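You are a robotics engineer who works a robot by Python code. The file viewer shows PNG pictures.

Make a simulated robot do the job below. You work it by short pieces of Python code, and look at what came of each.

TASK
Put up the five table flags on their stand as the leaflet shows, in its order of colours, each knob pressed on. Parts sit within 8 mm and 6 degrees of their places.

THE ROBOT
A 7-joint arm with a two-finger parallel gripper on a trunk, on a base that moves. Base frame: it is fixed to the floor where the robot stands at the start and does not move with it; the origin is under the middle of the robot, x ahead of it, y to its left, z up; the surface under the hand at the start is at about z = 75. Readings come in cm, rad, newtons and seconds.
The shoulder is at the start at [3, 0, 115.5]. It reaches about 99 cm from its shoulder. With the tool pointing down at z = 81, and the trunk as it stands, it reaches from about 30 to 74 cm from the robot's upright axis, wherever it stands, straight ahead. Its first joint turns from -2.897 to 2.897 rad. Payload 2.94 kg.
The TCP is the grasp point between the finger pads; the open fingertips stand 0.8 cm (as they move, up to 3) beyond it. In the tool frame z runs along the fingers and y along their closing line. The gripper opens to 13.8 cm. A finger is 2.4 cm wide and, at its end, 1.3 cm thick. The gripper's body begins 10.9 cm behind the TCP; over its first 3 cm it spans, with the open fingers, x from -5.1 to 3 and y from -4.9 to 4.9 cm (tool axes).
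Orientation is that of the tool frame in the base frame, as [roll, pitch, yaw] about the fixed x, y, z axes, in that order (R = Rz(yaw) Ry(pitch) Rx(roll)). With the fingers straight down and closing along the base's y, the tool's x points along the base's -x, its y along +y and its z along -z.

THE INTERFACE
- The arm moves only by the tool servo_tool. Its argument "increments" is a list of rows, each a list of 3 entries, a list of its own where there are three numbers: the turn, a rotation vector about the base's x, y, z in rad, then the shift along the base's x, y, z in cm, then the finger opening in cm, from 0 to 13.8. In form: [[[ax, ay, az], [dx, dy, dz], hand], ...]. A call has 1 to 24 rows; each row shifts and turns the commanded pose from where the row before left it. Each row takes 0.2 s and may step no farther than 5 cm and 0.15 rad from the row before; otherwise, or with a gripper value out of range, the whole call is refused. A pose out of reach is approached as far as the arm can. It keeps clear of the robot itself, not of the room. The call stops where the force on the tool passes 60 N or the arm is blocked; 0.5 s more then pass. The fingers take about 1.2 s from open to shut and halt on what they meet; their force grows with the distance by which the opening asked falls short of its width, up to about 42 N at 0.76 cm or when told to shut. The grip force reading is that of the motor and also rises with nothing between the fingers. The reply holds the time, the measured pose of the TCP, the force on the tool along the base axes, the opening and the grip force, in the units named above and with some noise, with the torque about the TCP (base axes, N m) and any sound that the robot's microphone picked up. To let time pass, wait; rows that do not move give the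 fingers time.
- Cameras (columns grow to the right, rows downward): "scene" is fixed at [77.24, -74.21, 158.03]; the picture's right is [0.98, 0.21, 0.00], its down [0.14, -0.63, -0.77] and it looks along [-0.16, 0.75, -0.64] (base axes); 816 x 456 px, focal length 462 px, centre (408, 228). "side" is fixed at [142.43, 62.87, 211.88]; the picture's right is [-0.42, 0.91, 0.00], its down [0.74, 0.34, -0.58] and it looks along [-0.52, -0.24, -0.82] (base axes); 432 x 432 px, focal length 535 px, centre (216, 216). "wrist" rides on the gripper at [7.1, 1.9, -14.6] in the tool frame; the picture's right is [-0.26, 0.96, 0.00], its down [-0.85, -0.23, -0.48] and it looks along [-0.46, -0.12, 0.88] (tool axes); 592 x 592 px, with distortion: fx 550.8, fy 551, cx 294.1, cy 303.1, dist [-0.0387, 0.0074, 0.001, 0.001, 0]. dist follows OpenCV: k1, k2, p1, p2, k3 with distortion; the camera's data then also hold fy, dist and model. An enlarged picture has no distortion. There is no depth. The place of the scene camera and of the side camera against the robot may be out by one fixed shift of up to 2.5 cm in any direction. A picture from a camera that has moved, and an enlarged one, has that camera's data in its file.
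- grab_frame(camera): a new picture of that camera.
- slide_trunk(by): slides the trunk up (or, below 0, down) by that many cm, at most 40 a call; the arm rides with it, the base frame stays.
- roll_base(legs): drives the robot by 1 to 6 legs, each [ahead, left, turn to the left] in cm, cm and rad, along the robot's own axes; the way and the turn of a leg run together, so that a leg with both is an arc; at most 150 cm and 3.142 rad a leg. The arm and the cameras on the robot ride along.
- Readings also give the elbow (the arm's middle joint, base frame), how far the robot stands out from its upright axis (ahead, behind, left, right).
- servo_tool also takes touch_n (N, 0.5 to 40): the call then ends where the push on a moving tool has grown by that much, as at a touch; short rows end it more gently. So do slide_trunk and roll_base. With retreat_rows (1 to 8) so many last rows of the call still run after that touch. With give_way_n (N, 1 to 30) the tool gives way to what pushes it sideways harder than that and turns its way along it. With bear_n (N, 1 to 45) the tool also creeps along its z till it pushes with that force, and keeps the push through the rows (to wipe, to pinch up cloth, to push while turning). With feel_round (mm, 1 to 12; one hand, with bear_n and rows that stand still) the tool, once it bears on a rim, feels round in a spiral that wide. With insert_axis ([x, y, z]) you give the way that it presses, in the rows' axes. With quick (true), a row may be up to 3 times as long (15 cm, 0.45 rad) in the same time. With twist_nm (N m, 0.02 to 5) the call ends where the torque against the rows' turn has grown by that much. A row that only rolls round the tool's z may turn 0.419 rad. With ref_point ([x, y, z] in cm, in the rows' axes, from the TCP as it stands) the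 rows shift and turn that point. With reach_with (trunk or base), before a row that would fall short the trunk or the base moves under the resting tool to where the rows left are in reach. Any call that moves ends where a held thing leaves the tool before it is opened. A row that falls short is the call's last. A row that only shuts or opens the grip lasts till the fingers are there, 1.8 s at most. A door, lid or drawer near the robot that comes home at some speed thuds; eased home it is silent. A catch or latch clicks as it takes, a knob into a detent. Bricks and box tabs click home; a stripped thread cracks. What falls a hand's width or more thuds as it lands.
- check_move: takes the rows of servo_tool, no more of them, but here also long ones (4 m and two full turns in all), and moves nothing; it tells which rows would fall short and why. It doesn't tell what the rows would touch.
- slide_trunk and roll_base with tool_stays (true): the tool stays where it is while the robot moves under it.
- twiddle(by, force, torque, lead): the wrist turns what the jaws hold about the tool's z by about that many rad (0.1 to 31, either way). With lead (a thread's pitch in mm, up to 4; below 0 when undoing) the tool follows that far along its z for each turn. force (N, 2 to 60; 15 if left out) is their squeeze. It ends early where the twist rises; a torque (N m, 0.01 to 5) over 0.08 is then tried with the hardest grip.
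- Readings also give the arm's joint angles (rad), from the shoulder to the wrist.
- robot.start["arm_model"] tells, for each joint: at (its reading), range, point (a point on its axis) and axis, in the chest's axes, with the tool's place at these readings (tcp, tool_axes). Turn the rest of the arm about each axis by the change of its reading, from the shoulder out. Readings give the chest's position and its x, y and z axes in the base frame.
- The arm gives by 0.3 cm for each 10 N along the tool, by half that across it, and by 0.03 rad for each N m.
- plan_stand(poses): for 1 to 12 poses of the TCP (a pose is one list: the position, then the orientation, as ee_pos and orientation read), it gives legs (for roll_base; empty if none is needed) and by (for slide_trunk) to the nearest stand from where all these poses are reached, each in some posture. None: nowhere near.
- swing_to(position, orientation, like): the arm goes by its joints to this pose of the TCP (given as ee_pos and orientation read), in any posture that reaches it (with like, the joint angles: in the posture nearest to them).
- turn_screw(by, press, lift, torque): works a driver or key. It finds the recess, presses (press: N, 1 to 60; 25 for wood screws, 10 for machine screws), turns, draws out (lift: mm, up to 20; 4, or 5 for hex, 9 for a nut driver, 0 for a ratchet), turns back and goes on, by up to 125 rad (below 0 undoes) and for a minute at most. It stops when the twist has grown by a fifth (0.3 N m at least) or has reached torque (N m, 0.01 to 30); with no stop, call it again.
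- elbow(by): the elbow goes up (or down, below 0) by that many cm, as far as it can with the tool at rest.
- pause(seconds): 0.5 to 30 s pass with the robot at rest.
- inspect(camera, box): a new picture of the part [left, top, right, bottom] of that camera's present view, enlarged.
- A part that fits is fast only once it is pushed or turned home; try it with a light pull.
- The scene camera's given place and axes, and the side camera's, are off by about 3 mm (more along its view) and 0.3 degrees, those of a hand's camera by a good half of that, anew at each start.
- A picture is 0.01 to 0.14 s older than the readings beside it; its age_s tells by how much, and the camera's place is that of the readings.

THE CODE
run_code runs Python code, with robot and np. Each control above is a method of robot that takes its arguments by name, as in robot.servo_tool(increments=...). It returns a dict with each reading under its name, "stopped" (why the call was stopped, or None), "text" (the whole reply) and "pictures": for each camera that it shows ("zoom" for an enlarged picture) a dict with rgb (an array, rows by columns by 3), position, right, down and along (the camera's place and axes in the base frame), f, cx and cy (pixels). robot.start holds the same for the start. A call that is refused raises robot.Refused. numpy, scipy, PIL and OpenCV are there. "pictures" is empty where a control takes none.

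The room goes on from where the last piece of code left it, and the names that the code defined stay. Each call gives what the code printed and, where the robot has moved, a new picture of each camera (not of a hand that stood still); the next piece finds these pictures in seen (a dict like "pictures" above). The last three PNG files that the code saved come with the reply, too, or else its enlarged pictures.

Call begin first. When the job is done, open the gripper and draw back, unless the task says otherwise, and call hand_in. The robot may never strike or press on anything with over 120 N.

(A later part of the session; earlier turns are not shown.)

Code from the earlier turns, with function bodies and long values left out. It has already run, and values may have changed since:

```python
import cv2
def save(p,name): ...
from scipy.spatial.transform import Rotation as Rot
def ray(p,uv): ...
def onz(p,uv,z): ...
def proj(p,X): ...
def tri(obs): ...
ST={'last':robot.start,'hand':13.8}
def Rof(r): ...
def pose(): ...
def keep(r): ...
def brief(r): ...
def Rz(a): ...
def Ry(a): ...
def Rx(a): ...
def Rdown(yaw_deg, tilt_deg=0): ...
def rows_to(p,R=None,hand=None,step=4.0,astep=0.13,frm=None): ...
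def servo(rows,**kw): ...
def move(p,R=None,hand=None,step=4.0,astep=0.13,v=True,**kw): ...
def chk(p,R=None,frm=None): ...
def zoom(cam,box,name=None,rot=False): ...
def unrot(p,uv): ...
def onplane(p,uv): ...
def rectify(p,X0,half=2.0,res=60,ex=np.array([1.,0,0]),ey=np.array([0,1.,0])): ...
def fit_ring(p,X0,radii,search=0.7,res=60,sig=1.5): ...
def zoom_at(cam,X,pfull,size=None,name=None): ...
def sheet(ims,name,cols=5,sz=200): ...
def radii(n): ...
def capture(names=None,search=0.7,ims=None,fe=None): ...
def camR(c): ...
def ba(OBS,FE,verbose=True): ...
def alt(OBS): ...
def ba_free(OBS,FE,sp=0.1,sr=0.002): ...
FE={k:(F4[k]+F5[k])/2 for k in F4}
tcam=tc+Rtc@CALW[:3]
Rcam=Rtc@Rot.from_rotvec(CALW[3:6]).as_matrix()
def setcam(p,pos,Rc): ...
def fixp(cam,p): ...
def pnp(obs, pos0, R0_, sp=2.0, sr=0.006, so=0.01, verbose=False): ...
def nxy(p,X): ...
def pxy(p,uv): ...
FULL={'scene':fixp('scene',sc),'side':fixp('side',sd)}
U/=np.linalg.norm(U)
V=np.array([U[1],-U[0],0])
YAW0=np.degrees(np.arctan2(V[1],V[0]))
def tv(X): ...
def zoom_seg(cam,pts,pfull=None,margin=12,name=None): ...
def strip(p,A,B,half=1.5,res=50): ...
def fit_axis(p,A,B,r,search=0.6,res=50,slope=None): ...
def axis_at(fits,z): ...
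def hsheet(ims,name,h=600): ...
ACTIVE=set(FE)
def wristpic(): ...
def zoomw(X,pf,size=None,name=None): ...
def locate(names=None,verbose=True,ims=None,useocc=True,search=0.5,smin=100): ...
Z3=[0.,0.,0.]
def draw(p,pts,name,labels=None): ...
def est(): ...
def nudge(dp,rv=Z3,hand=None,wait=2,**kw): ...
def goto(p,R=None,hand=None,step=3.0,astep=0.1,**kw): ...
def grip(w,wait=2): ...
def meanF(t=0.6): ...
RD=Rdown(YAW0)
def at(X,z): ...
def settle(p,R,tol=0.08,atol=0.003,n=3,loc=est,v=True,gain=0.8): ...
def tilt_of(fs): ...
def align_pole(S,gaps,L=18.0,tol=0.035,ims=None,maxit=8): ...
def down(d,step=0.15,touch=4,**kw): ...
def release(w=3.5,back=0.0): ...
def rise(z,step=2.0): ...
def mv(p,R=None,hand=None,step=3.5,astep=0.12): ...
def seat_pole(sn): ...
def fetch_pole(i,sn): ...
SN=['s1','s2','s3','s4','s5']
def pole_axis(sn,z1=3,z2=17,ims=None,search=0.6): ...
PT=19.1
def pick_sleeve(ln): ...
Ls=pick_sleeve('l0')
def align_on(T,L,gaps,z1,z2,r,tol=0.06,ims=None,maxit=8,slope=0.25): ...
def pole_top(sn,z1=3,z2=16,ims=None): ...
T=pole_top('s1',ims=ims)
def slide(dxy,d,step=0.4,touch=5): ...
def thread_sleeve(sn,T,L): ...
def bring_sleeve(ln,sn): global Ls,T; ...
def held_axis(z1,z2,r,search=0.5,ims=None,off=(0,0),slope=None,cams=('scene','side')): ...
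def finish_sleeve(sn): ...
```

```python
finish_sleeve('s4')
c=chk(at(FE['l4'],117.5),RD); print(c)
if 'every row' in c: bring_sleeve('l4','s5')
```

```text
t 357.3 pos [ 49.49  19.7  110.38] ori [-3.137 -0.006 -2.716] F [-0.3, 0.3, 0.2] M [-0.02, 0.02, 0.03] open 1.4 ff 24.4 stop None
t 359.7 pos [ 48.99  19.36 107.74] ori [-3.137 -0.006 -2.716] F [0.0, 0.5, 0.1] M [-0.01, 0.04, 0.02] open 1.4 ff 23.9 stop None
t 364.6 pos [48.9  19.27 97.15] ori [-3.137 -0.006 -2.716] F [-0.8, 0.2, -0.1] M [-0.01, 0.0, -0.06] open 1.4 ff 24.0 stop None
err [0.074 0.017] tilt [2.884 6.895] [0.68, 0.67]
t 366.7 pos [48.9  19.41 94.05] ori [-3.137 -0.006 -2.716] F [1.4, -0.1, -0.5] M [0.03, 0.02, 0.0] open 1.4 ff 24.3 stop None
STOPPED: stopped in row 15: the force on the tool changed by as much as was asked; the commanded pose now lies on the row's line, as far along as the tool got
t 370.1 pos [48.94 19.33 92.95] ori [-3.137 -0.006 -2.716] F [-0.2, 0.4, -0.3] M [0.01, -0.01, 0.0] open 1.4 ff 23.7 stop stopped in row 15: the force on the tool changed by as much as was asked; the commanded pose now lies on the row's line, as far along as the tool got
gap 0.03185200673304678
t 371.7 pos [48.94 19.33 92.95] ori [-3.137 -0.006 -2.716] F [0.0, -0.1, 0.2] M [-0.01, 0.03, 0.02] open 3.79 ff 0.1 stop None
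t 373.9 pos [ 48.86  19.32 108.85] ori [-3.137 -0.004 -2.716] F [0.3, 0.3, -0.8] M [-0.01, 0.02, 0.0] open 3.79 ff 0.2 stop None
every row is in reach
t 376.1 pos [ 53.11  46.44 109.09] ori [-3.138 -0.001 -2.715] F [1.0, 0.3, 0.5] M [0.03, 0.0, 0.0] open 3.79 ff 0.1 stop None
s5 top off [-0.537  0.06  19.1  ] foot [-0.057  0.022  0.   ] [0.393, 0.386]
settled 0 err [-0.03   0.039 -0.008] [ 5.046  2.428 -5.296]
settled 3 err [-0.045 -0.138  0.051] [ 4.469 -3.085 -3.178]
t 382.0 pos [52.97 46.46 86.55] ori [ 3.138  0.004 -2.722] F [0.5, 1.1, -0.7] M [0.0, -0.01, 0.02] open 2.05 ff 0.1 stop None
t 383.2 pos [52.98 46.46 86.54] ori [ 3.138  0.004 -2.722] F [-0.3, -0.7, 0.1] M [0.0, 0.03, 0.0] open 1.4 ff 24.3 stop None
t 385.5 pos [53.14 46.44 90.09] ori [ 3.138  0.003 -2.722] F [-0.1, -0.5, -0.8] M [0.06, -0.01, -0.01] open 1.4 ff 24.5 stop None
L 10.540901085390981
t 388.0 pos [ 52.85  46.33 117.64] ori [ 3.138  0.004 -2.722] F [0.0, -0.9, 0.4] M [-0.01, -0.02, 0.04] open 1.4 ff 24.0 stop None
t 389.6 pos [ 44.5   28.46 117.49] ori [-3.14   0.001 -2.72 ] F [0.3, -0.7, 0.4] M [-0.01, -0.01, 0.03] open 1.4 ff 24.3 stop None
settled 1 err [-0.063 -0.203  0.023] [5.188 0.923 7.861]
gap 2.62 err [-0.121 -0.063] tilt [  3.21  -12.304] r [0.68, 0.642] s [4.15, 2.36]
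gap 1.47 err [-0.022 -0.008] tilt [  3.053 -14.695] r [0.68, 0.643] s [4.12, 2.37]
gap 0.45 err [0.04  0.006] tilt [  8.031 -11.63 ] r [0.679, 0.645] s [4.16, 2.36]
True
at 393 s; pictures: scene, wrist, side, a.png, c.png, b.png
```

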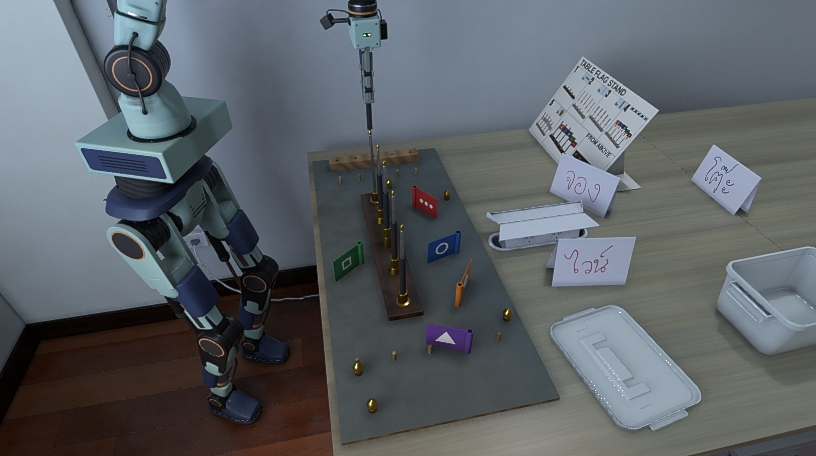

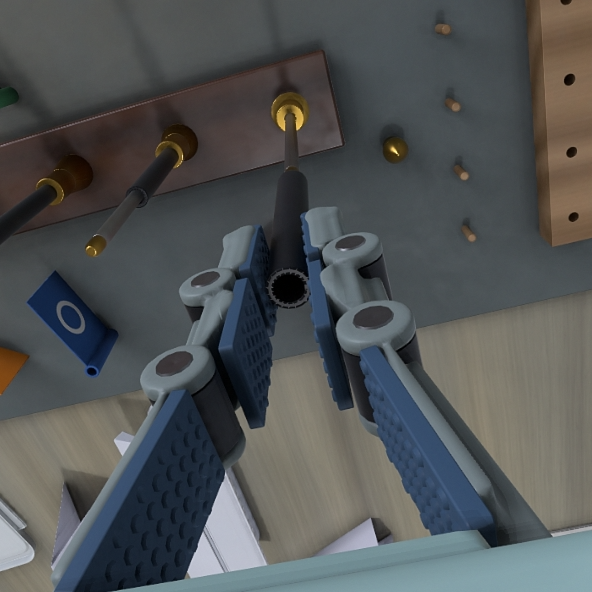

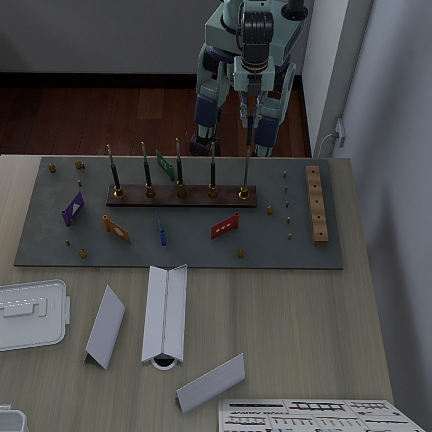

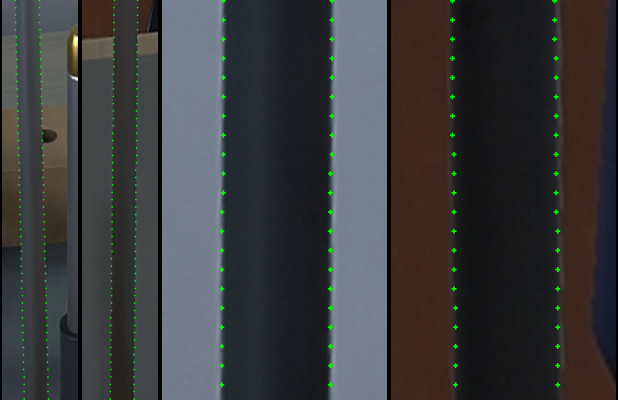

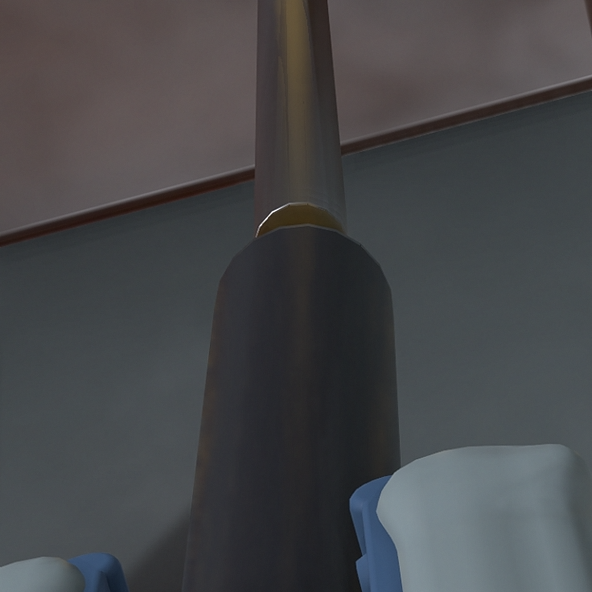

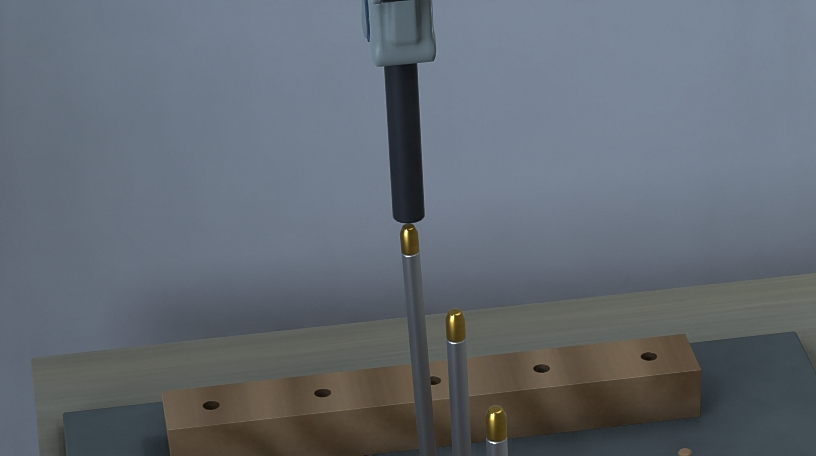

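```python
finish_sleeve('s5')
mv(at(FE['s5']+10*U-6*V,112),RD)
def flag_dir(X,p,guess=None,span=180,ims=None,dz=-0.05,r0=1.5,r1=8.3):
    # heading of the cloth's top edge, from the rectified plane at the tube's top
    res=40; im,n=rectify(p,np.array(X)+[0,0,dz],9.5,res)
    f=cv2.GaussianBlur(np.sqrt(im.astype(np.float32)+4),(0,0),1.2)
    gx=np.stack([cv2.Sobel(f[...,c],cv2.CV_32F,1,0) for c in range(3)],-1);gy=np.stack([cv2.Sobel(f[...,c],cv2.CV_32F,0,1) for c in range(3)],-1)
    from scipy.ndimage import map_coordinates
    rs=np.arange(r0,r1,0.05)*res; best=[]
    angs=np.arange(-span,span,0.2)+(guess or 0)
    for a in np.radians(angs):
        x=n+rs*np.cos(a);y=n+rs*np.sin(a)
        g=np.stack([-np.sin(a)*map_coordinates(gx[...,c],[y,x],order=1)+np.cos(a)*map_coordinates(gy[...,c],[y,x],order=1) for c in range(3)],-1)
        best.append(np.mean(np.sqrt(np.linalg.norm(g,axis=1))))
    a=angs[int(np.argmax(best))]
    if ims is not None:
        vis=im.copy()
        for r_ in np.arange(1,9,0.6): cv2.circle(vis,(int(n+r_*res*np.cos(np.radians(a))),int(n+r_*res*np.sin(np.radians(a)))),2,(255,255,0),-1)
        ims.append(vis[::-1])
    return a
FL=['red','green','purple','blue','orange']
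tips={'red':(437,200),'green':(333,262),'purple':(427,324),'blue':(428,243),'orange':(471,259)}
FD={};ims=[]
for n in FL:
    t=onz(FULL['scene'],tips[n],82.85)-FE[n]; g=np.degrees(np.arctan2(t[1],t[0]))
    pts=[FE[n],FE[n]+t,FE[n]-[0,0,7]]
    a=[flag_dir(FE[n],zoom_seg(c,pts),g,8,ims) for c in('scene','side')]
    FD[n]=np.mean(a); print(n,tv(FE[n]),round(g,1),np.linalg.norm(t).round(2),np.round(a,1))
sheet(ims,'a.png',5,240)
KN={}
for n,a,b in [('k1',(389,179),(269.5,206)),('k2',(447,190),(241,249)),('k3',(508,308),(82,249)),('k4',(357,361),(77.5,161)),('k5',(372,399),(51,164))]:
    X,e=tri([(FULL['scene'],a),(FULL['side'],b)]); KN[n]=X; print(n,X,tv(X),np.round(e,2))
ims=[]
for n in KN:
    for c in('scene','side'):
        z=zoom_seg(c,[KN[n]]); im=strip(z,at(KN[n],81),at(KN[n],74.5),2.0,50)[0]; ims.append(im)
hsheet(ims,'b.png',200)
```

```text
t 396.5 pos [ 44.34  28.22 108.96] ori [ 3.137  0.002 -2.713] F [0.4, -0.1, 0.9] M [0.0, 0.02, -0.03] open 1.4 ff 24.5 stop None
t 399.0 pos [ 44.82  28.18 106.44] ori [ 3.137  0.002 -2.713] F [0.1, -0.8, 0.9] M [-0.01, 0.05, -0.02] open 1.4 ff 24.7 stop None
t 403.8 pos [44.83 28.16 95.61] ori [ 3.137  0.    -2.711] F [0.4, -0.7, -0.1] M [0.02, 0.03, 0.02] open 1.4 ff 24.8 stop None
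err [-0.043  0.043] tilt [17.376 -7.005] [0.664, 0.678]
t 405.9 pos [44.7  28.06 92.75] ori [ 3.137  0.002 -2.711] F [0.2, 0.3, 0.5] M [0.01, -0.01, 0.02] open 1.4 ff 24.6 stop None
STOPPED: stopped in row 14: the force on the tool changed by as much as was asked; the commanded pose now lies on the row's line, as far along as the tool got
t 409.1 pos [44.93 28.16 91.59] ori [ 3.135  0.002 -2.711] F [-0.3, 1.4, -0.1] M [0.0, -0.04, 0.01] open 1.4 ff 24.6 stop stopped in row 14: the force on the tool changed by as much as was asked; the commanded pose now lies on the row's line, as far along as the tool got
gap -0.04000969573785085
t 410.5 pos [44.97 28.16 91.59] ori [ 3.137  0.002 -2.713] F [-0.3, 0.2, 0.2] M [-0.03, 0.02, -0.01] open 3.81 ff 0.0 stop None
t 412.8 pos [ 44.76  28.22 108.61] ori [ 3.135  0.002 -2.713] F [-0.6, 0.8, -0.2] M [-0.02, 0.02, 0.01] open 3.81 ff 0.1 stop None
t 414.0 pos [ 35.38  34.89 112.18] ori [-3.136 -0.002 -2.72 ] F [0.0, -0.6, 0.1] M [-0.02, 0.03, -0.02] open 3.81 ff 0.0 stop None
red [10.91  16.929 82.895] -33.8 8.69 [-33.8 -33.2]
green [-7.387 -3.438 82.866] -118.1 8.7 [-118.3 -118.5]
purple [ 10.746 -34.269  82.891] -179.5 8.71 [-180.9 -180.9]
blue [17.299 -4.626 82.883] -140.3 8.72 [-138.9 -139.7]
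orange [ 12.462 -21.748  82.888] 80.1 8.76 [78.5 78.7]
k1 [46.554 37.317 79.543] [ 5.336 27.201 79.543] [0.02 0.02]
k2 [64.459 35.461 79.471] [20.904 18.164 79.471] [0.07 0.07]
k3 [84.003 -6.124 79.761] [ 21.672 -27.778  79.761] [0.11 0.11]
k4 [ 55.911 -25.919  79.637] [-12.067 -34.31   79.637] [0.09 0.09]
k5 [ 60.788 -32.976  79.627] [-10.513 -42.746  79.627] [0.08 0.08]
at 414 s; pictures: scene, wrist, side, a.png, b.png
```

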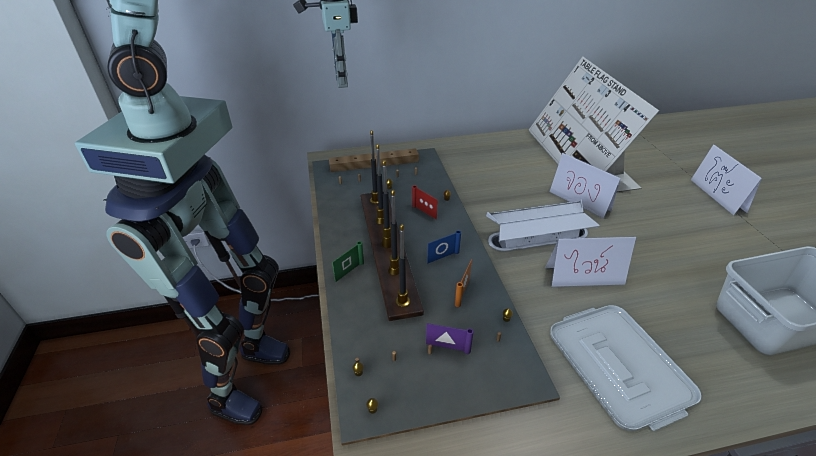

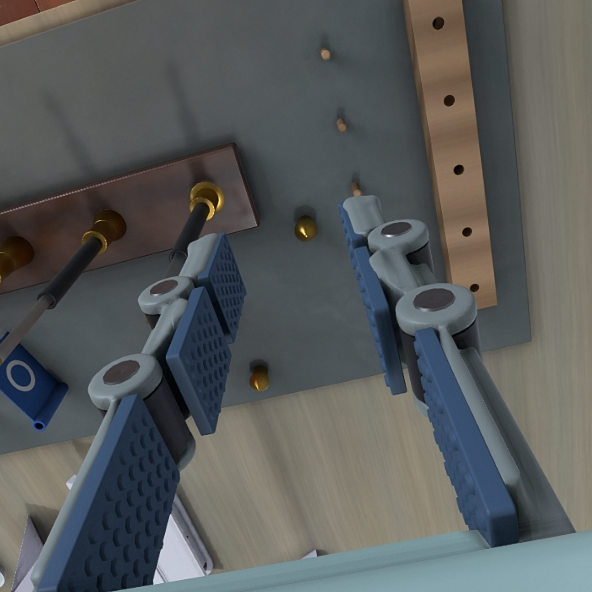

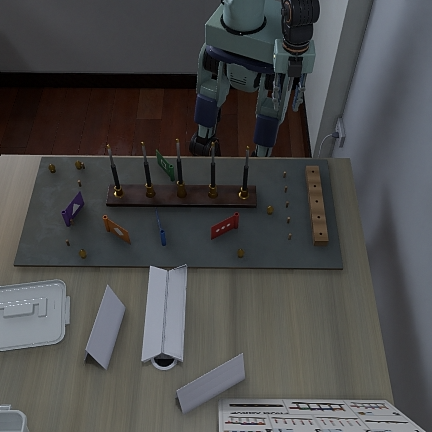

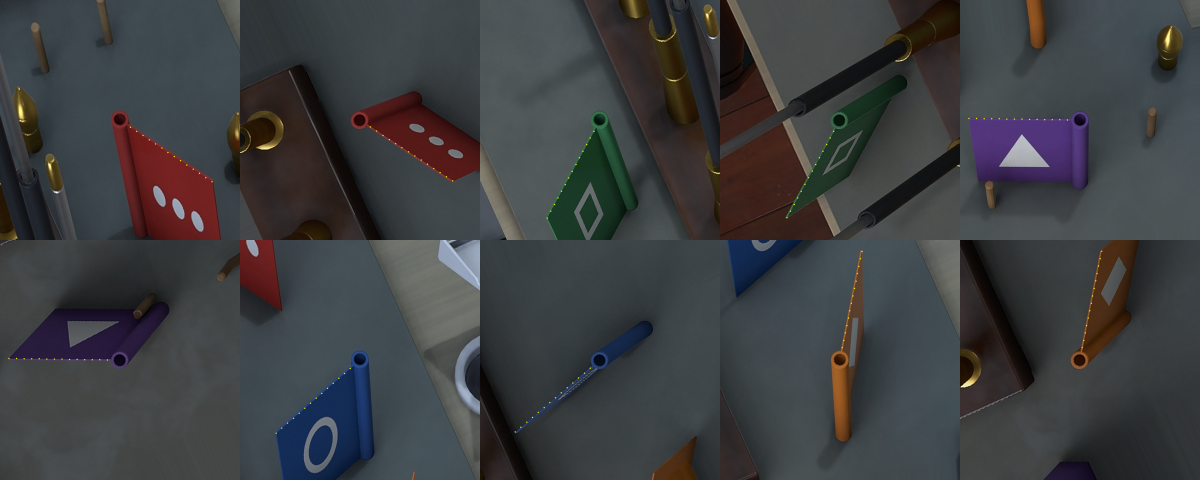

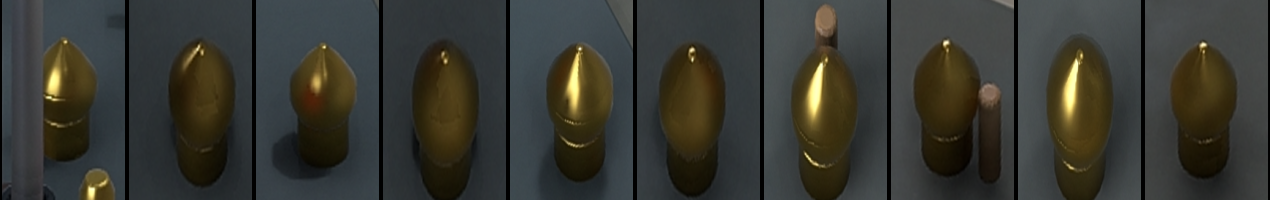

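```python
FD['purple']+=360
mv(at(FE['s5']+10*U-8*V,114),RD)
d=-31*U+1.2*V
r=keep(robot.roll_base(legs=[[float(d[0]),float(d[1]),0.0]])); print(r['text'])
print(tv(np.array(r['chest position'])))
keep(robot.pause(seconds=0.6))
def radii(n): return [0.435,1.07] if n[0]=='s' else [0.46,0.68]
ims=[]; locate(ims=ims); sheet(ims,'a.png',5,150)
```

```text
t 414.6 pos [ 33.51  34.22 113.84] ori [-3.139 -0.004 -2.721] F [-0.1, 0.3, -0.2] M [0.0, 0.02, 0.0] open 3.81 ff 0.0 stop None
t: 417.6
ee_pos: [47.14, 6.41, 113.9]
orientation: [3.137, -0.004, -2.721]
force: [-0.3, 0.9, -0.6]
moment: [-0.02, -0.02, 0.0]
opening: 3.81
finger_force: 0.1
joint angles: [-0.597, 0.197, 0.086, 1.911, -0.014, 1.037, 0.265]
elbow: [23.15, -14.14, 156.04]
trunk travel left (down, up): [-43.5, 1.9]
robot x, y, heading: [11.41, -20.09, -0.001]
stands out: [41.2, 28.3, 31.9, 28.3]
chest position: [11.29, -20.0, 121.47]
chest axes: [[1.0, -0.0014, 0.0003], [0.0014, 1.0, -0.0004], [-0.0003, 0.0004, 1.0]]
[-50.334 -10.61  121.47 ]
pnp [-0.003 -0.028 -0.04 ] [-0.397  0.401  0.668] res [0. 0.]
['blue', 'green'] true-meas [-0.058  0.027 -0.064] [-1.182 -0.145  0.363] P [ 47.332   6.227 113.916]
at 418 s; pictures: scene, wrist, side, a.png
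```

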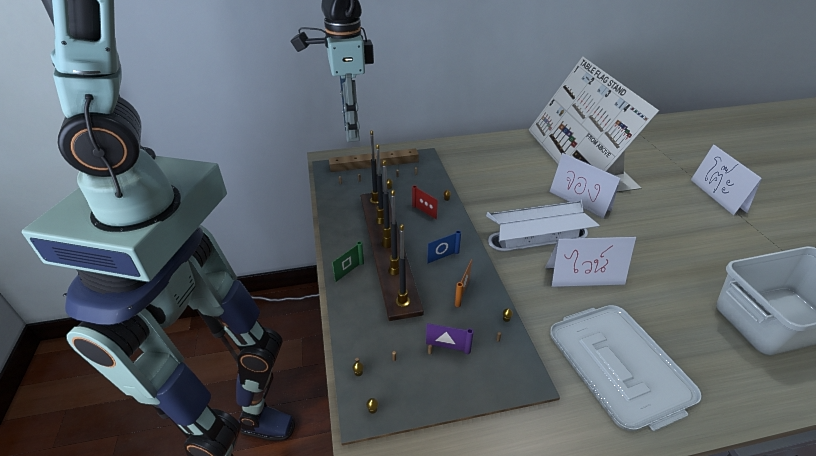

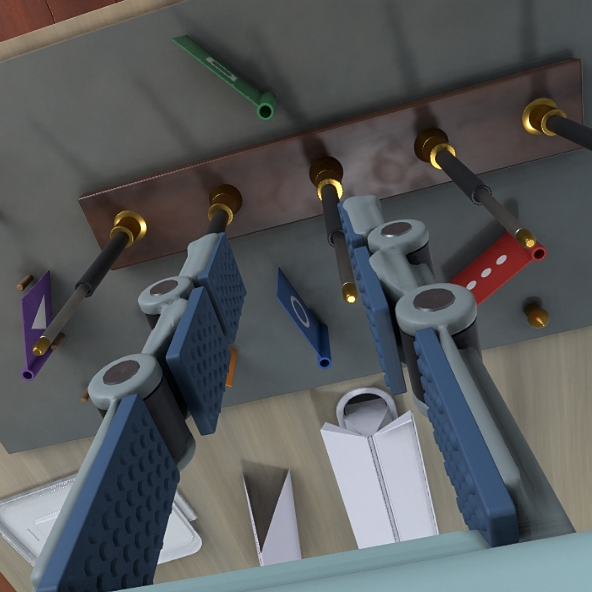

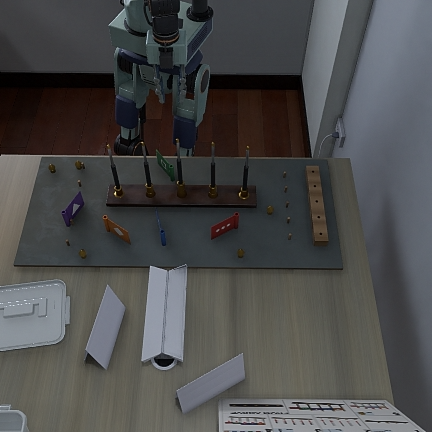

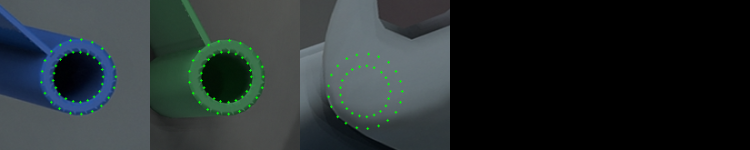

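```python
FDIR=YAW0-90+25
PLACED=[]
def dvec(a): return np.array([np.cos(np.radians(a)),np.sin(np.radians(a)),0])
def obst(placed=None,skip=None):
    pts=[]
    for sn in SN:
        if sn==skip: continue
        for z in np.arange(0,22.6,0.5): pts.append(FE[sn]+[0,0,z])
    for sn in (PLACED if placed is None else placed):
        if sn==skip: continue
        for z in np.arange(10.5,17.6,1.0):
            for d in np.arange(0,8.9,0.55): pts.append(FE[sn]+[0,0,z]+d*dvec(FDIR))
    return np.array(pts)
def boxd(Q,lo,hi): return np.linalg.norm(np.maximum(np.maximum(np.array(lo)-Q,Q-np.array(hi)),0),axis=1)
def clearance(P,R,opening,pts):
    Q=(pts-P)@R; h=opening/2+1.8
    d=dict(f=boxd(Q,[-1.5,-h,-5],[1.5,h,2.7]).min(),prox=boxd(Q,[-1.5,-max(h+0.6,3.6),-10.9],[1.5,max(h+0.6,3.6),-5]).min(),body=boxd(Q,[-3.2,-4.9,-19],[3.2,4.9,-10.9]).min(),box=boxd(Q,[-5.2,-2,-19],[0,2,-10.9]).min(),
      cam=(np.linalg.norm(Q-[8.2,2.2,-16.2],axis=1)-3.5).min(),wr=np.hypot(np.maximum(np.hypot(Q[:,0],Q[:,1])-5.2,0),np.maximum(Q[:,2]+19,0)).min())
    k=min(d,key=d.get); return round(float(d[k]),1),k
def vclear(X,z0,yaw,opening,pts): return min(clearance(at(X,z),Rdown(yaw),opening,pts) for z in np.arange(z0,114,1.0))
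PLAN={'red':('s1',FD['red']),'green':('s2',FD['green']+180),'purple':('s3',FD['purple']-15),'blue':('s4',FD['blue']+180),'orange':('s5',FD['orange']-180)}
for i,n in enumerate(FL):
    sn,y=PLAN[n]; pts=obst(SN[:i])
    print(n,round(y,1),vclear(FE[n],82.8,y,3.8,pts),'alt',vclear(FE[n],82.8,y+180,3.8,pts),'dest',round(y+FDIR-FD[n],1),vclear(FE[sn],FE[sn][2]+17.4,y+FDIR-FD[n],3.2,obst(SN[:i],sn)))
def cur_yaw():
    R=pose()[1]; y=np.degrees(np.arctan2(-R[1,0],-R[0,0])); y0=ST.get('yaw',y)
    y+=360*np.round((y0-y)/360); ST['yaw']=y; return y
def mvy(p,yaw,hand=None,step=3.5,astep=0.13,check=True):
    P,R=pose(); y0=cur_yaw(); h=float(ST['hand'] if hand is None else hand)
    dp=np.array(p,float)-P; dy=np.radians(yaw-y0)
    n=max(1,int(np.ceil(np.linalg.norm(dp)/step)),int(np.ceil(abs(dy)/astep)))
    fix=Rot.from_matrix(Rdown(y0)@R.T).as_rotvec()
    if np.linalg.norm(fix)<0.012: fix=np.zeros(3)
    rows=[[[0.,0.,float(dy/n)],[float(x) for x in dp/n],h] for _ in range(n)]
    if np.any(fix): rows=[[[float(x) for x in fix],Z3,h]]+rows
    if check:
        k=int(np.ceil(len(rows)/20)); m=int(np.ceil(n/k))
        c=robot.check_move(increments=[[[0.,0.,float(dy/m)],[float(x) for x in dp/m],h] for _ in range(m)])['text']
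        if 'every row' not in c: print(c); raise RuntimeError('reach')
    r=servo(rows); ST['yaw']=yaw; brief(r)
    if r['stopped']: raise RuntimeError('stopped')
    return r
ST['yaw']=YAW0
mvy(at(FE['red'],112),PLAN['red'][1])
print(chk(at(FE['red'],82.8)))
goto(at(FE['red'],90),Rdown(PLAN['red'][1]),n=1,atol=0.008)
print(ST['last']['elbow'],ST['last']['joint angles'])
```

```text
red -33.5 (5.7, 'body') alt (5.7, 'body') dest -40.8 (6.4, 'cam')
green 61.6 (2.8, 'box') alt (-3.0, 'cam') dest 139.2 (6.1, 'box')
purple 164.1 (4.5, 'box') alt (-1.3, 'cam') dest -55.8 (8.1, 'f')
blue 40.7 (2.5, 'cam') alt (8.8, 'box') dest 139.2 (6.4, 'cam')
orange -101.4 (4.5, 'body') alt (-1.2, 'cam') dest -220.8 (6.4, 'cam')
t 420.6 pos [ 55.81  30.06 111.93] ori [ 3.14  -0.004  2.558] F [0.0, -0.2, 0.1] M [0.0, 0.01, -0.02] open 3.81 ff 0.0 stop None
every row is in reach
settled 1 err [ 0.114  0.044 -0.021] [-2.571 -1.672  1.512]
[35.54, 6.89, 133.46] [-0.908, 1.14, -0.047, 1.009, 0.047, 0.997, 1.443]
at 424 s; pictures: scene, wrist, side
```

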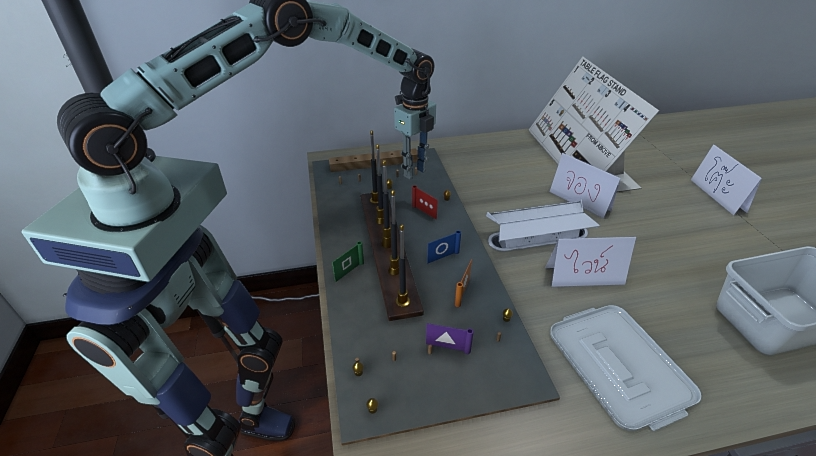

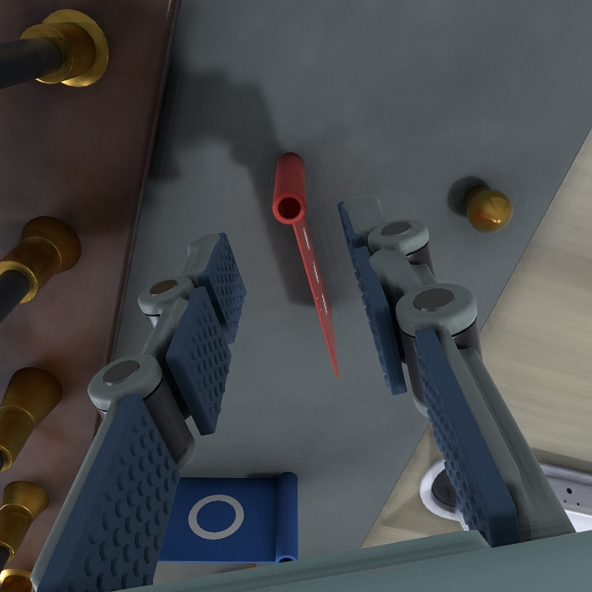

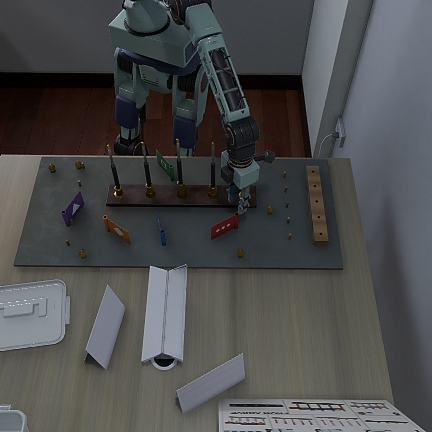

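```python
def ring_rel(X,search=0.6,ims=None):
    pw=wristpic(); P=pw['position']-camR(pw)@Rcam.T@tcam; R=camR(pw)@Rcam.T
    z=zoomw(X,pw,120); Y,s,vis=fit_ring(z,X,[0.46,0.68],search)
    if ims is not None: ims.append(vis)
    return Y,s,P,R
def pick_flag(n,ims):
    X=FE[n]; y=PLAN[n][1]; R_=Rdown(y)
    goto(at(X,82.75),R_,step=1.2,n=1,tol=0.1,atol=0.007)
    for it in range(3):
        Y,s,P,R=ring_rel(X,ims=ims); q=R.T@(Y-P); print('tube in tool',q,round(s))
        if s<90: raise RuntimeError('ring')
        if abs(q[1])<0.07 and abs(q[0])<0.15: break
        d=Y-P; nudge([0.8*d[0],0.8*d[1],0])
    grip(2.0,0); r=grip(0.9)
    if not(1.1<r['opening']<1.6 and r['finger_force']>8): raise RuntimeError('grip')
    Y,s,P,R=ring_rel(X,ims=ims); q=R.T@(Y-P); print('tube in tool',q,round(s))
    ACTIVE.discard(n)
    HOLD.update(top=q,L=P[2]-75.95,axis=R.T@np.array([0,0,-1.]),name=n)
    r=servo([[Z3,[0,0,0.4],0.9]]*5,touch_n=6); brief(r)
    if r['stopped']: raise RuntimeError('stopped')
HOLD={}; ims=[]
pick_flag('red',ims); print(HOLD)
rise(113,3)
sheet(ims,'a.png',4,200)
```

```text
settled 1 err [0.008 0.046 0.01 ] [-3.032 -1.325  1.377]
tube in tool [ 0.013 -0.03  -0.135] 95
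t 426.8 pos [55.81 30.3  82.72] ori [-3.141  0.002  2.56 ] F [0.2, 0.1, 0.3] M [0.0, 0.0, 0.03] open 1.99 ff 0.0 stop None
t 428.0 pos [55.81 30.3  82.72] ori [-3.141  0.002  2.56 ] F [-0.9, -0.1, -0.2] M [0.01, 0.01, -0.01] open 1.39 ff 24.0 stop None
tube in tool [ 0.013 -0.032 -0.136] 86
t 429.4 pos [55.8  30.2  84.84] ori [-3.141  0.002  2.56 ] F [-0.6, 0.4, -0.4] M [0.0, -0.02, 0.02] open 1.39 ff 24.6 stop None
{'top': array([ 0.013, -0.032, -0.136]), 'L': np.float64(6.809869526516039), 'axis': array([0.003, 0.002, 1.   ]), 'name': 'red'}
t 431.8 pos [ 55.79  30.2  112.79] ori [-3.141  0.002  2.56 ] F [-0.1, 0.9, 0.1] M [-0.01, 0.02, -0.01] open 1.39 ff 24.6 stop None
at 432 s; pictures: scene, wrist, side, a.png
```

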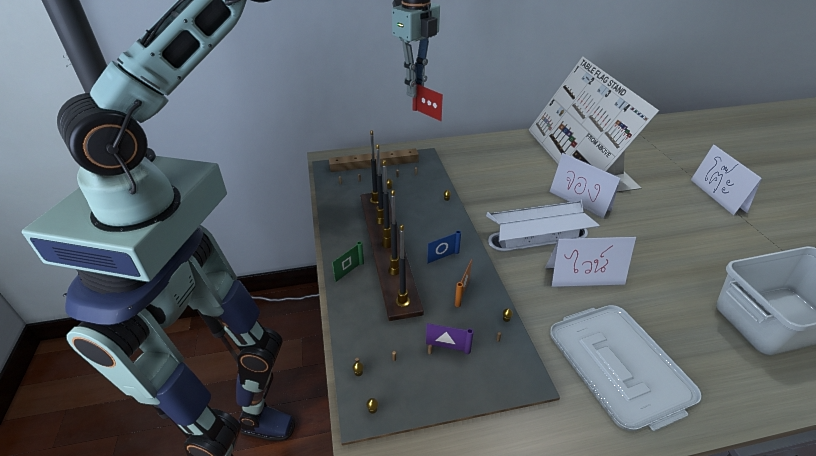

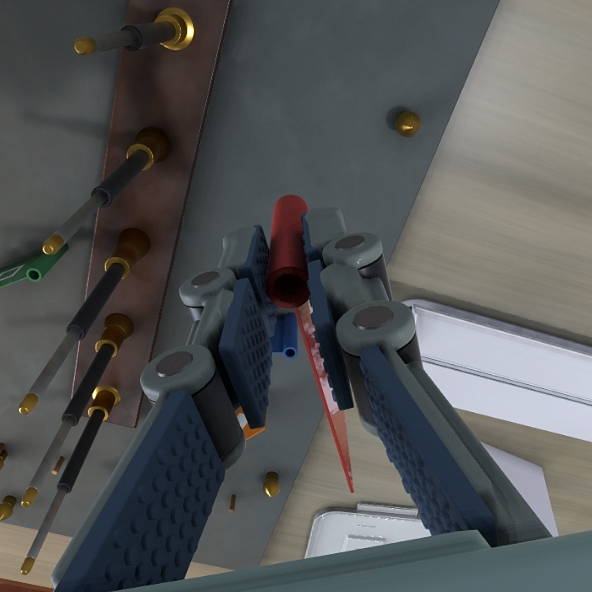

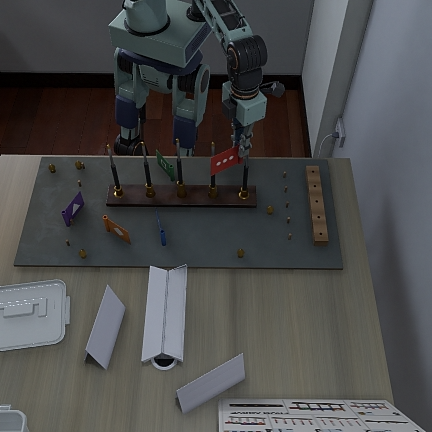

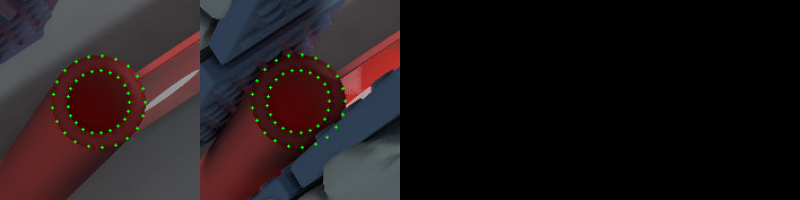

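```python
def pole_top2(sn,ims=None,z1=12.0,z2=16.8):
    S_=FE[sn]; A=S_+[0,0,z2];B=S_+[0,0,z1]; fs=[]
    for c in('scene','side'):
        z=zoom_seg(c,[A,B])
        f=fit_axis(z,A,B,0.395,0.75,slope=0.2)
        # refit on the line through the socket
        M=(A+B)/2; n=np.cross([0,0,-1.],M-z['position']); n/=np.linalg.norm(n)
        o=np.mean(f['o']); Q=M+o*n; foot=S_-[0,0,1.5]
        N=np.cross(Q-z['position'],foot-z['position']);N/=np.linalg.norm(N)
        fs.append(dict(f,N=N,d=N@Q))
        if ims is not None: ims.append(f['vis'])
    T=axis_at(fs,S_[2]+PT); print(sn,'top off',T-S_,[round(float(f['r']),3) for f in fs],[round(float(f['s']),2) for f in fs]); return T
ims=[]
for sn in SN: pole_top2(sn,ims)
T=pole_top2('s1')
yd=PLAN['red'][1]+FDIR-FD['red']
mvy(at(T,113),yd)
goto(at(T,T[2]+HOLD['L']+2.6),Rdown(yd),step=2,n=1,atol=0.008,tol=0.15)
P,R=est(); Bt=P+R@(HOLD['top']+HOLD['axis']*6.95)
fs,P,R=held_axis(4.0,6.4,0.675,0.3,ims,slope=0); print('est',Bt-T,'cams',axis_at(fs,Bt[2])-T,[f['r'] for f in fs])
hsheet(ims,'a.png',200)
pts=[Bt,T]
Za=zoom_seg('scene',pts); draw(Za,pts,'b.png')
Zb=zoom_seg('side',pts); draw(Zb,pts,'c.png')
```

```text
s1 top off [-0.014  0.005 19.1  ] [0.39, 0.39] [1.98, 2.33]
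s2 top off [ 0.069  0.081 19.1  ] [0.399, 0.4] [2.17, 3.43]
s3 top off [ 0.014 -0.052 19.1  ] [0.4, 0.4] [1.7, 2.8]
s4 top off [ 0.004 -0.013 19.1  ] [0.4, 0.41] [1.92, 2.18]
s5 top off [-0.054  0.042 19.1  ] [0.39, 0.382] [1.95, 1.09]
s1 top off [-0.014  0.005 19.1  ] [0.39, 0.39] [1.98, 2.32]
t 434.4 pos [ 61.07  -7.56 113.24] ori [-3.138  0.001  2.427] F [0.4, 1.0, 0.5] M [-0.01, -0.01, 0.0] open 1.39 ff 24.5 stop None
settled 0 err [-0.012  0.011  0.114] [ 5.277 -3.243 -2.47 ]
est [-0.027  0.053  2.709] cams [-0.078  0.01   2.709] [np.float64(0.6857056623697282), np.float64(0.6900045555313867)]
at 435 s; pictures: scene, wrist, side, a.png, b.png, c.png
```

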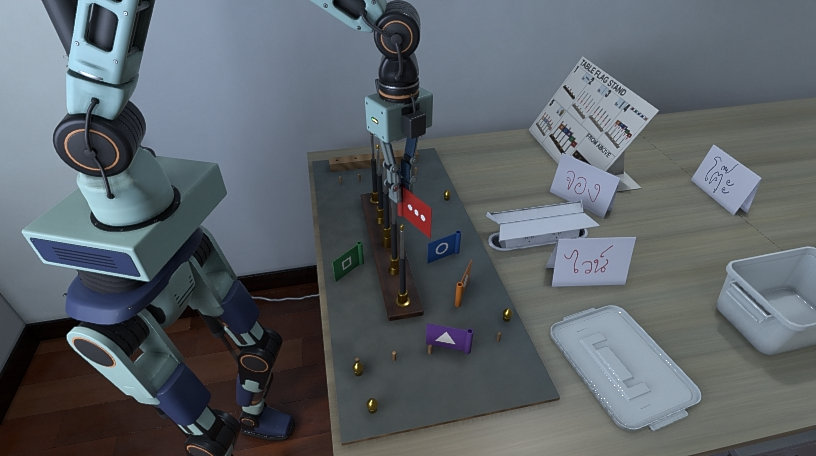

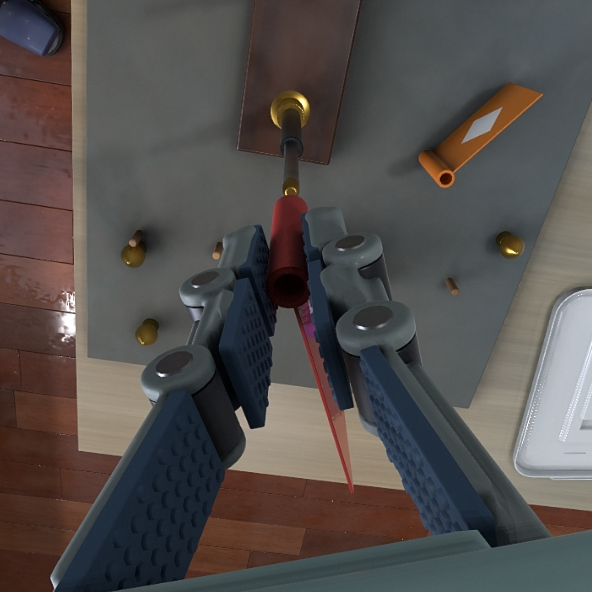

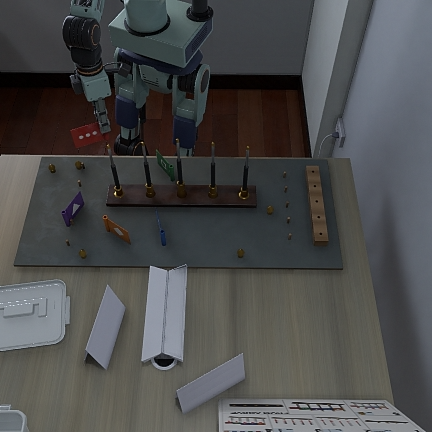

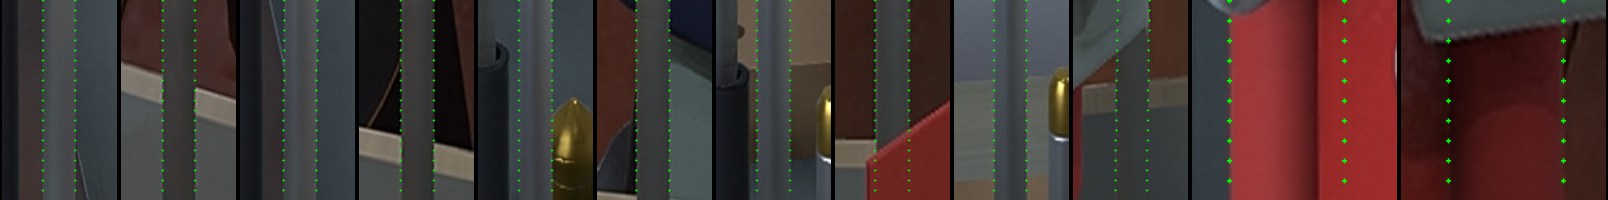

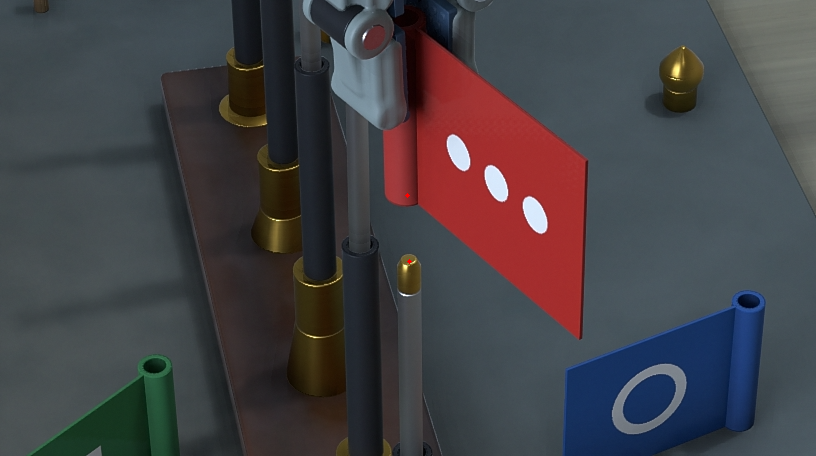

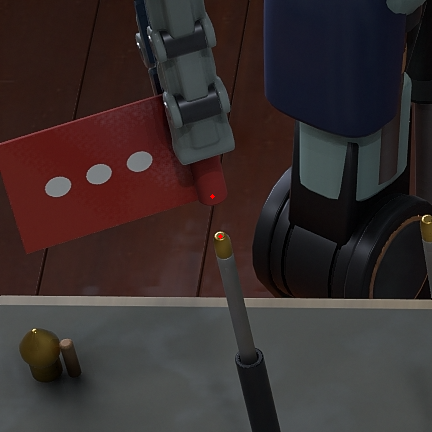

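```python
def bottom():
    P,R=est(); return P+R@(HOLD['top']+HOLD['axis']*HOLD.get('len',6.95))
def align_est(T,gaps,tol=0.07,maxit=6):
    k=0
    for it in range(maxit):
        e=bottom()-T; print('e',e)
        if np.linalg.norm(e[:2])>0.8: raise RuntimeError('far')
        if k>=len(gaps) and np.linalg.norm(e[:2])<tol: return True
        dz=gaps[k]-e[2] if k<len(gaps) else 0.; g=0.9 if k<len(gaps) else 0.6; k+=1
        r=nudge([-g*e[0],-g*e[1],dz])
        if r['stopped']: raise RuntimeError('stopped')
    return False
def thread_flag(sn,T):
    S_=FE[sn]
    r=down(2.2,touch=3)
    if r['stopped']: raise RuntimeError('tip touch')
    e=bottom()-S_
    r=slide(-e[:2]*0.8,2.4,0.3,4)
    if r['stopped']: raise RuntimeError('touch 2')
    e=bottom()-S_; print('e',e)
    r=slide(-e[:2]*0.5,e[2]-10.5-0.8,0.4,4)
    if r['stopped']: raise RuntimeError('touch 3')
    r=down(1.6,0.12,2.5); e=bottom()-S_; print('e',e)
    return r
align_est(T,[1.3,0.6])
r=thread_flag('s1',T)
def flag_heading(sn,ims=None,guess=None):
    X=FE[sn]+[0,0,17.45]; out=[]
    g=FDIR if guess is None else guess
    pts=[X,X+8.8*dvec(g),X-[0,0,7]]
    for c in('scene','side'): out.append(flag_dir(X,zoom_seg(c,pts),g,10,ims,r0=2.5))
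    return np.round(out,1)
ims=[]; print(flag_heading('s1',ims),FDIR,cur_yaw()); sheet(ims,'a.png',2,400)
```

```text
e [-0.027  0.053  2.709]
e [-0.057  0.016  1.183]
e [0.023 0.03  0.496]
t 440.1 pos [ 60.7   -7.62 105.38] ori [ 3.135 -0.002  2.428] F [-0.3, -0.2, 0.4] M [0.01, 0.01, 0.03] open 1.39 ff 24.3 stop None
t 442.2 pos [ 60.83  -7.68 102.78] ori [ 3.135 -0.001  2.428] F [1.1, 0.2, 0.2] M [-0.01, 0.0, -0.01] open 1.39 ff 24.1 stop None
e [-0.062 -0.021 14.863]
t 444.5 pos [60.96 -7.54 99.24] ori [ 3.135 -0.002  2.428] F [0.3, 0.0, -0.1] M [-0.01, 0.03, 0.02] open 1.39 ff 24.1 stop None
STOPPED: stopped in row 11: the force on the tool changed by as much as was asked; the commanded pose now lies on the row's line, as far along as the tool got
t 447.1 pos [60.93 -7.61 98.32] ori [ 3.135 -0.002  2.428] F [0.1, 0.0, 0.4] M [-0.01, 0.03, -0.01] open 1.39 ff 24.3 stop stopped in row 11: the force on the tool changed by as much as was asked; the commanded pose now lies on the row's line, as far along as the tool got
e [ 0.081  0.045 10.425]
[-40.8 -39.8] -40.78579653136899 -40.885847342236126
at 447 s; pictures: scene, wrist, side, a.png
```

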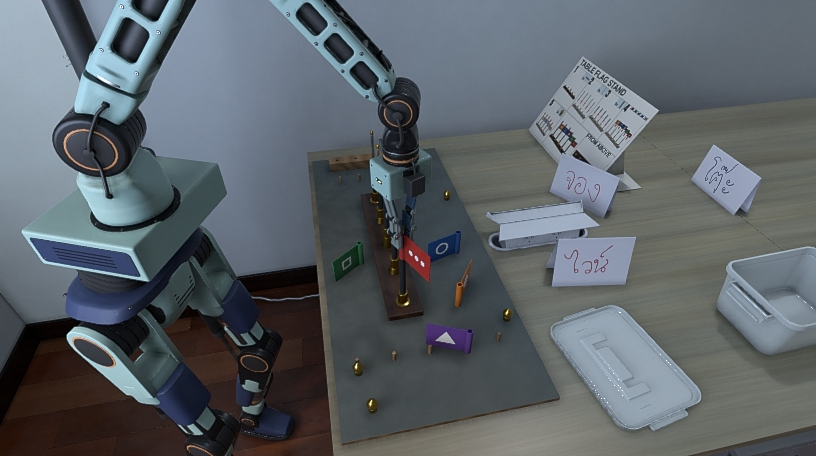

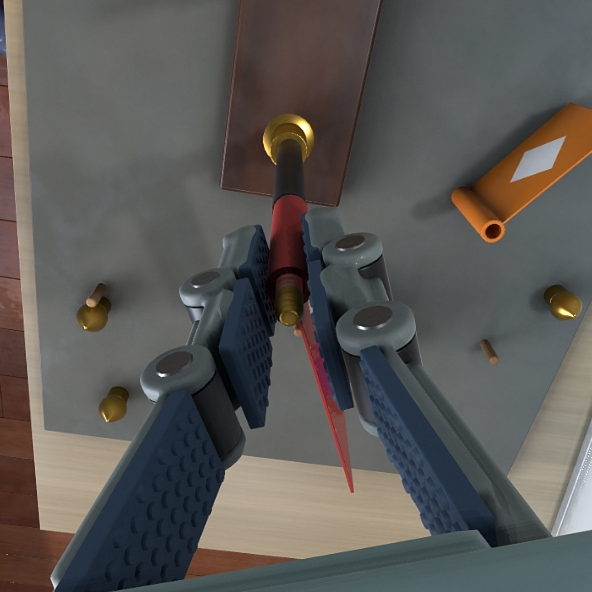

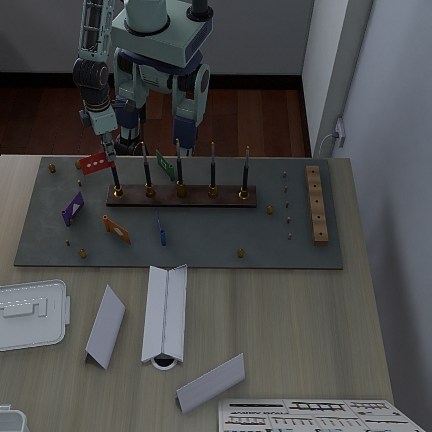

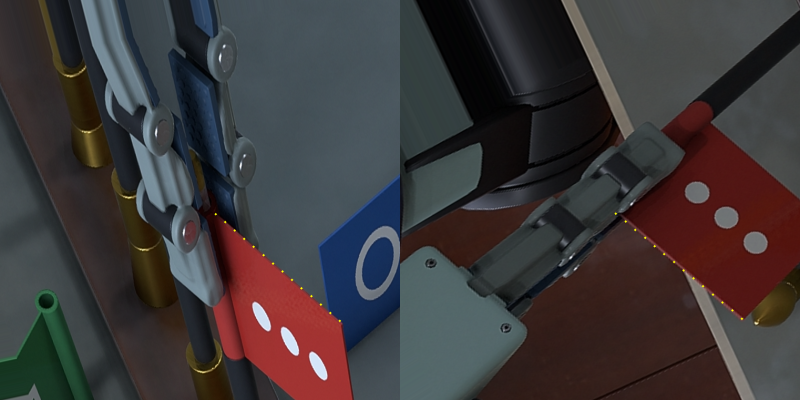

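```python
release(3.4); rise(112); PLACED.append('s1')
mvy(at(FE['green'],112),PLAN['green'][1],hand=3.6)
keep(robot.pause(seconds=1.5))
ims=[]; print(flag_heading('s1',ims)); sheet(ims,'a.png',2,400)
pts=[FE['s1'],FE['s1']+[0,0,19.1],FE['s1']+[0,0,17.45]+8.8*dvec(FDIR)]
Za=zoom_seg('scene',pts); draw(Za,pts,'b.png')
Zb=zoom_seg('side',pts); draw(Zb,pts,'c.png')
```

```text
t 448.5 pos [60.94 -7.61 98.32] ori [ 3.135 -0.002  2.428] F [-0.7, -0.1, 0.3] M [0.02, 0.01, 0.03] open 3.39 ff 0.7 stop None
t 450.4 pos [ 61.    -7.65 112.  ] ori [ 3.133 -0.001  2.428] F [-0.3, 0.0, -0.2] M [-0.03, 0.0, 0.01] open 3.39 ff 0.4 stop None
t 453.7 pos [ 47.48   4.28 111.94] ori [ 3.136 -0.004 -2.065] F [0.6, 0.6, -0.6] M [0.0, 0.05, -0.01] open 3.6 ff 0.2 stop None
[-41.8 -36.6]
at 455 s; pictures: scene, wrist, side, a.png, b.png, c.png
```

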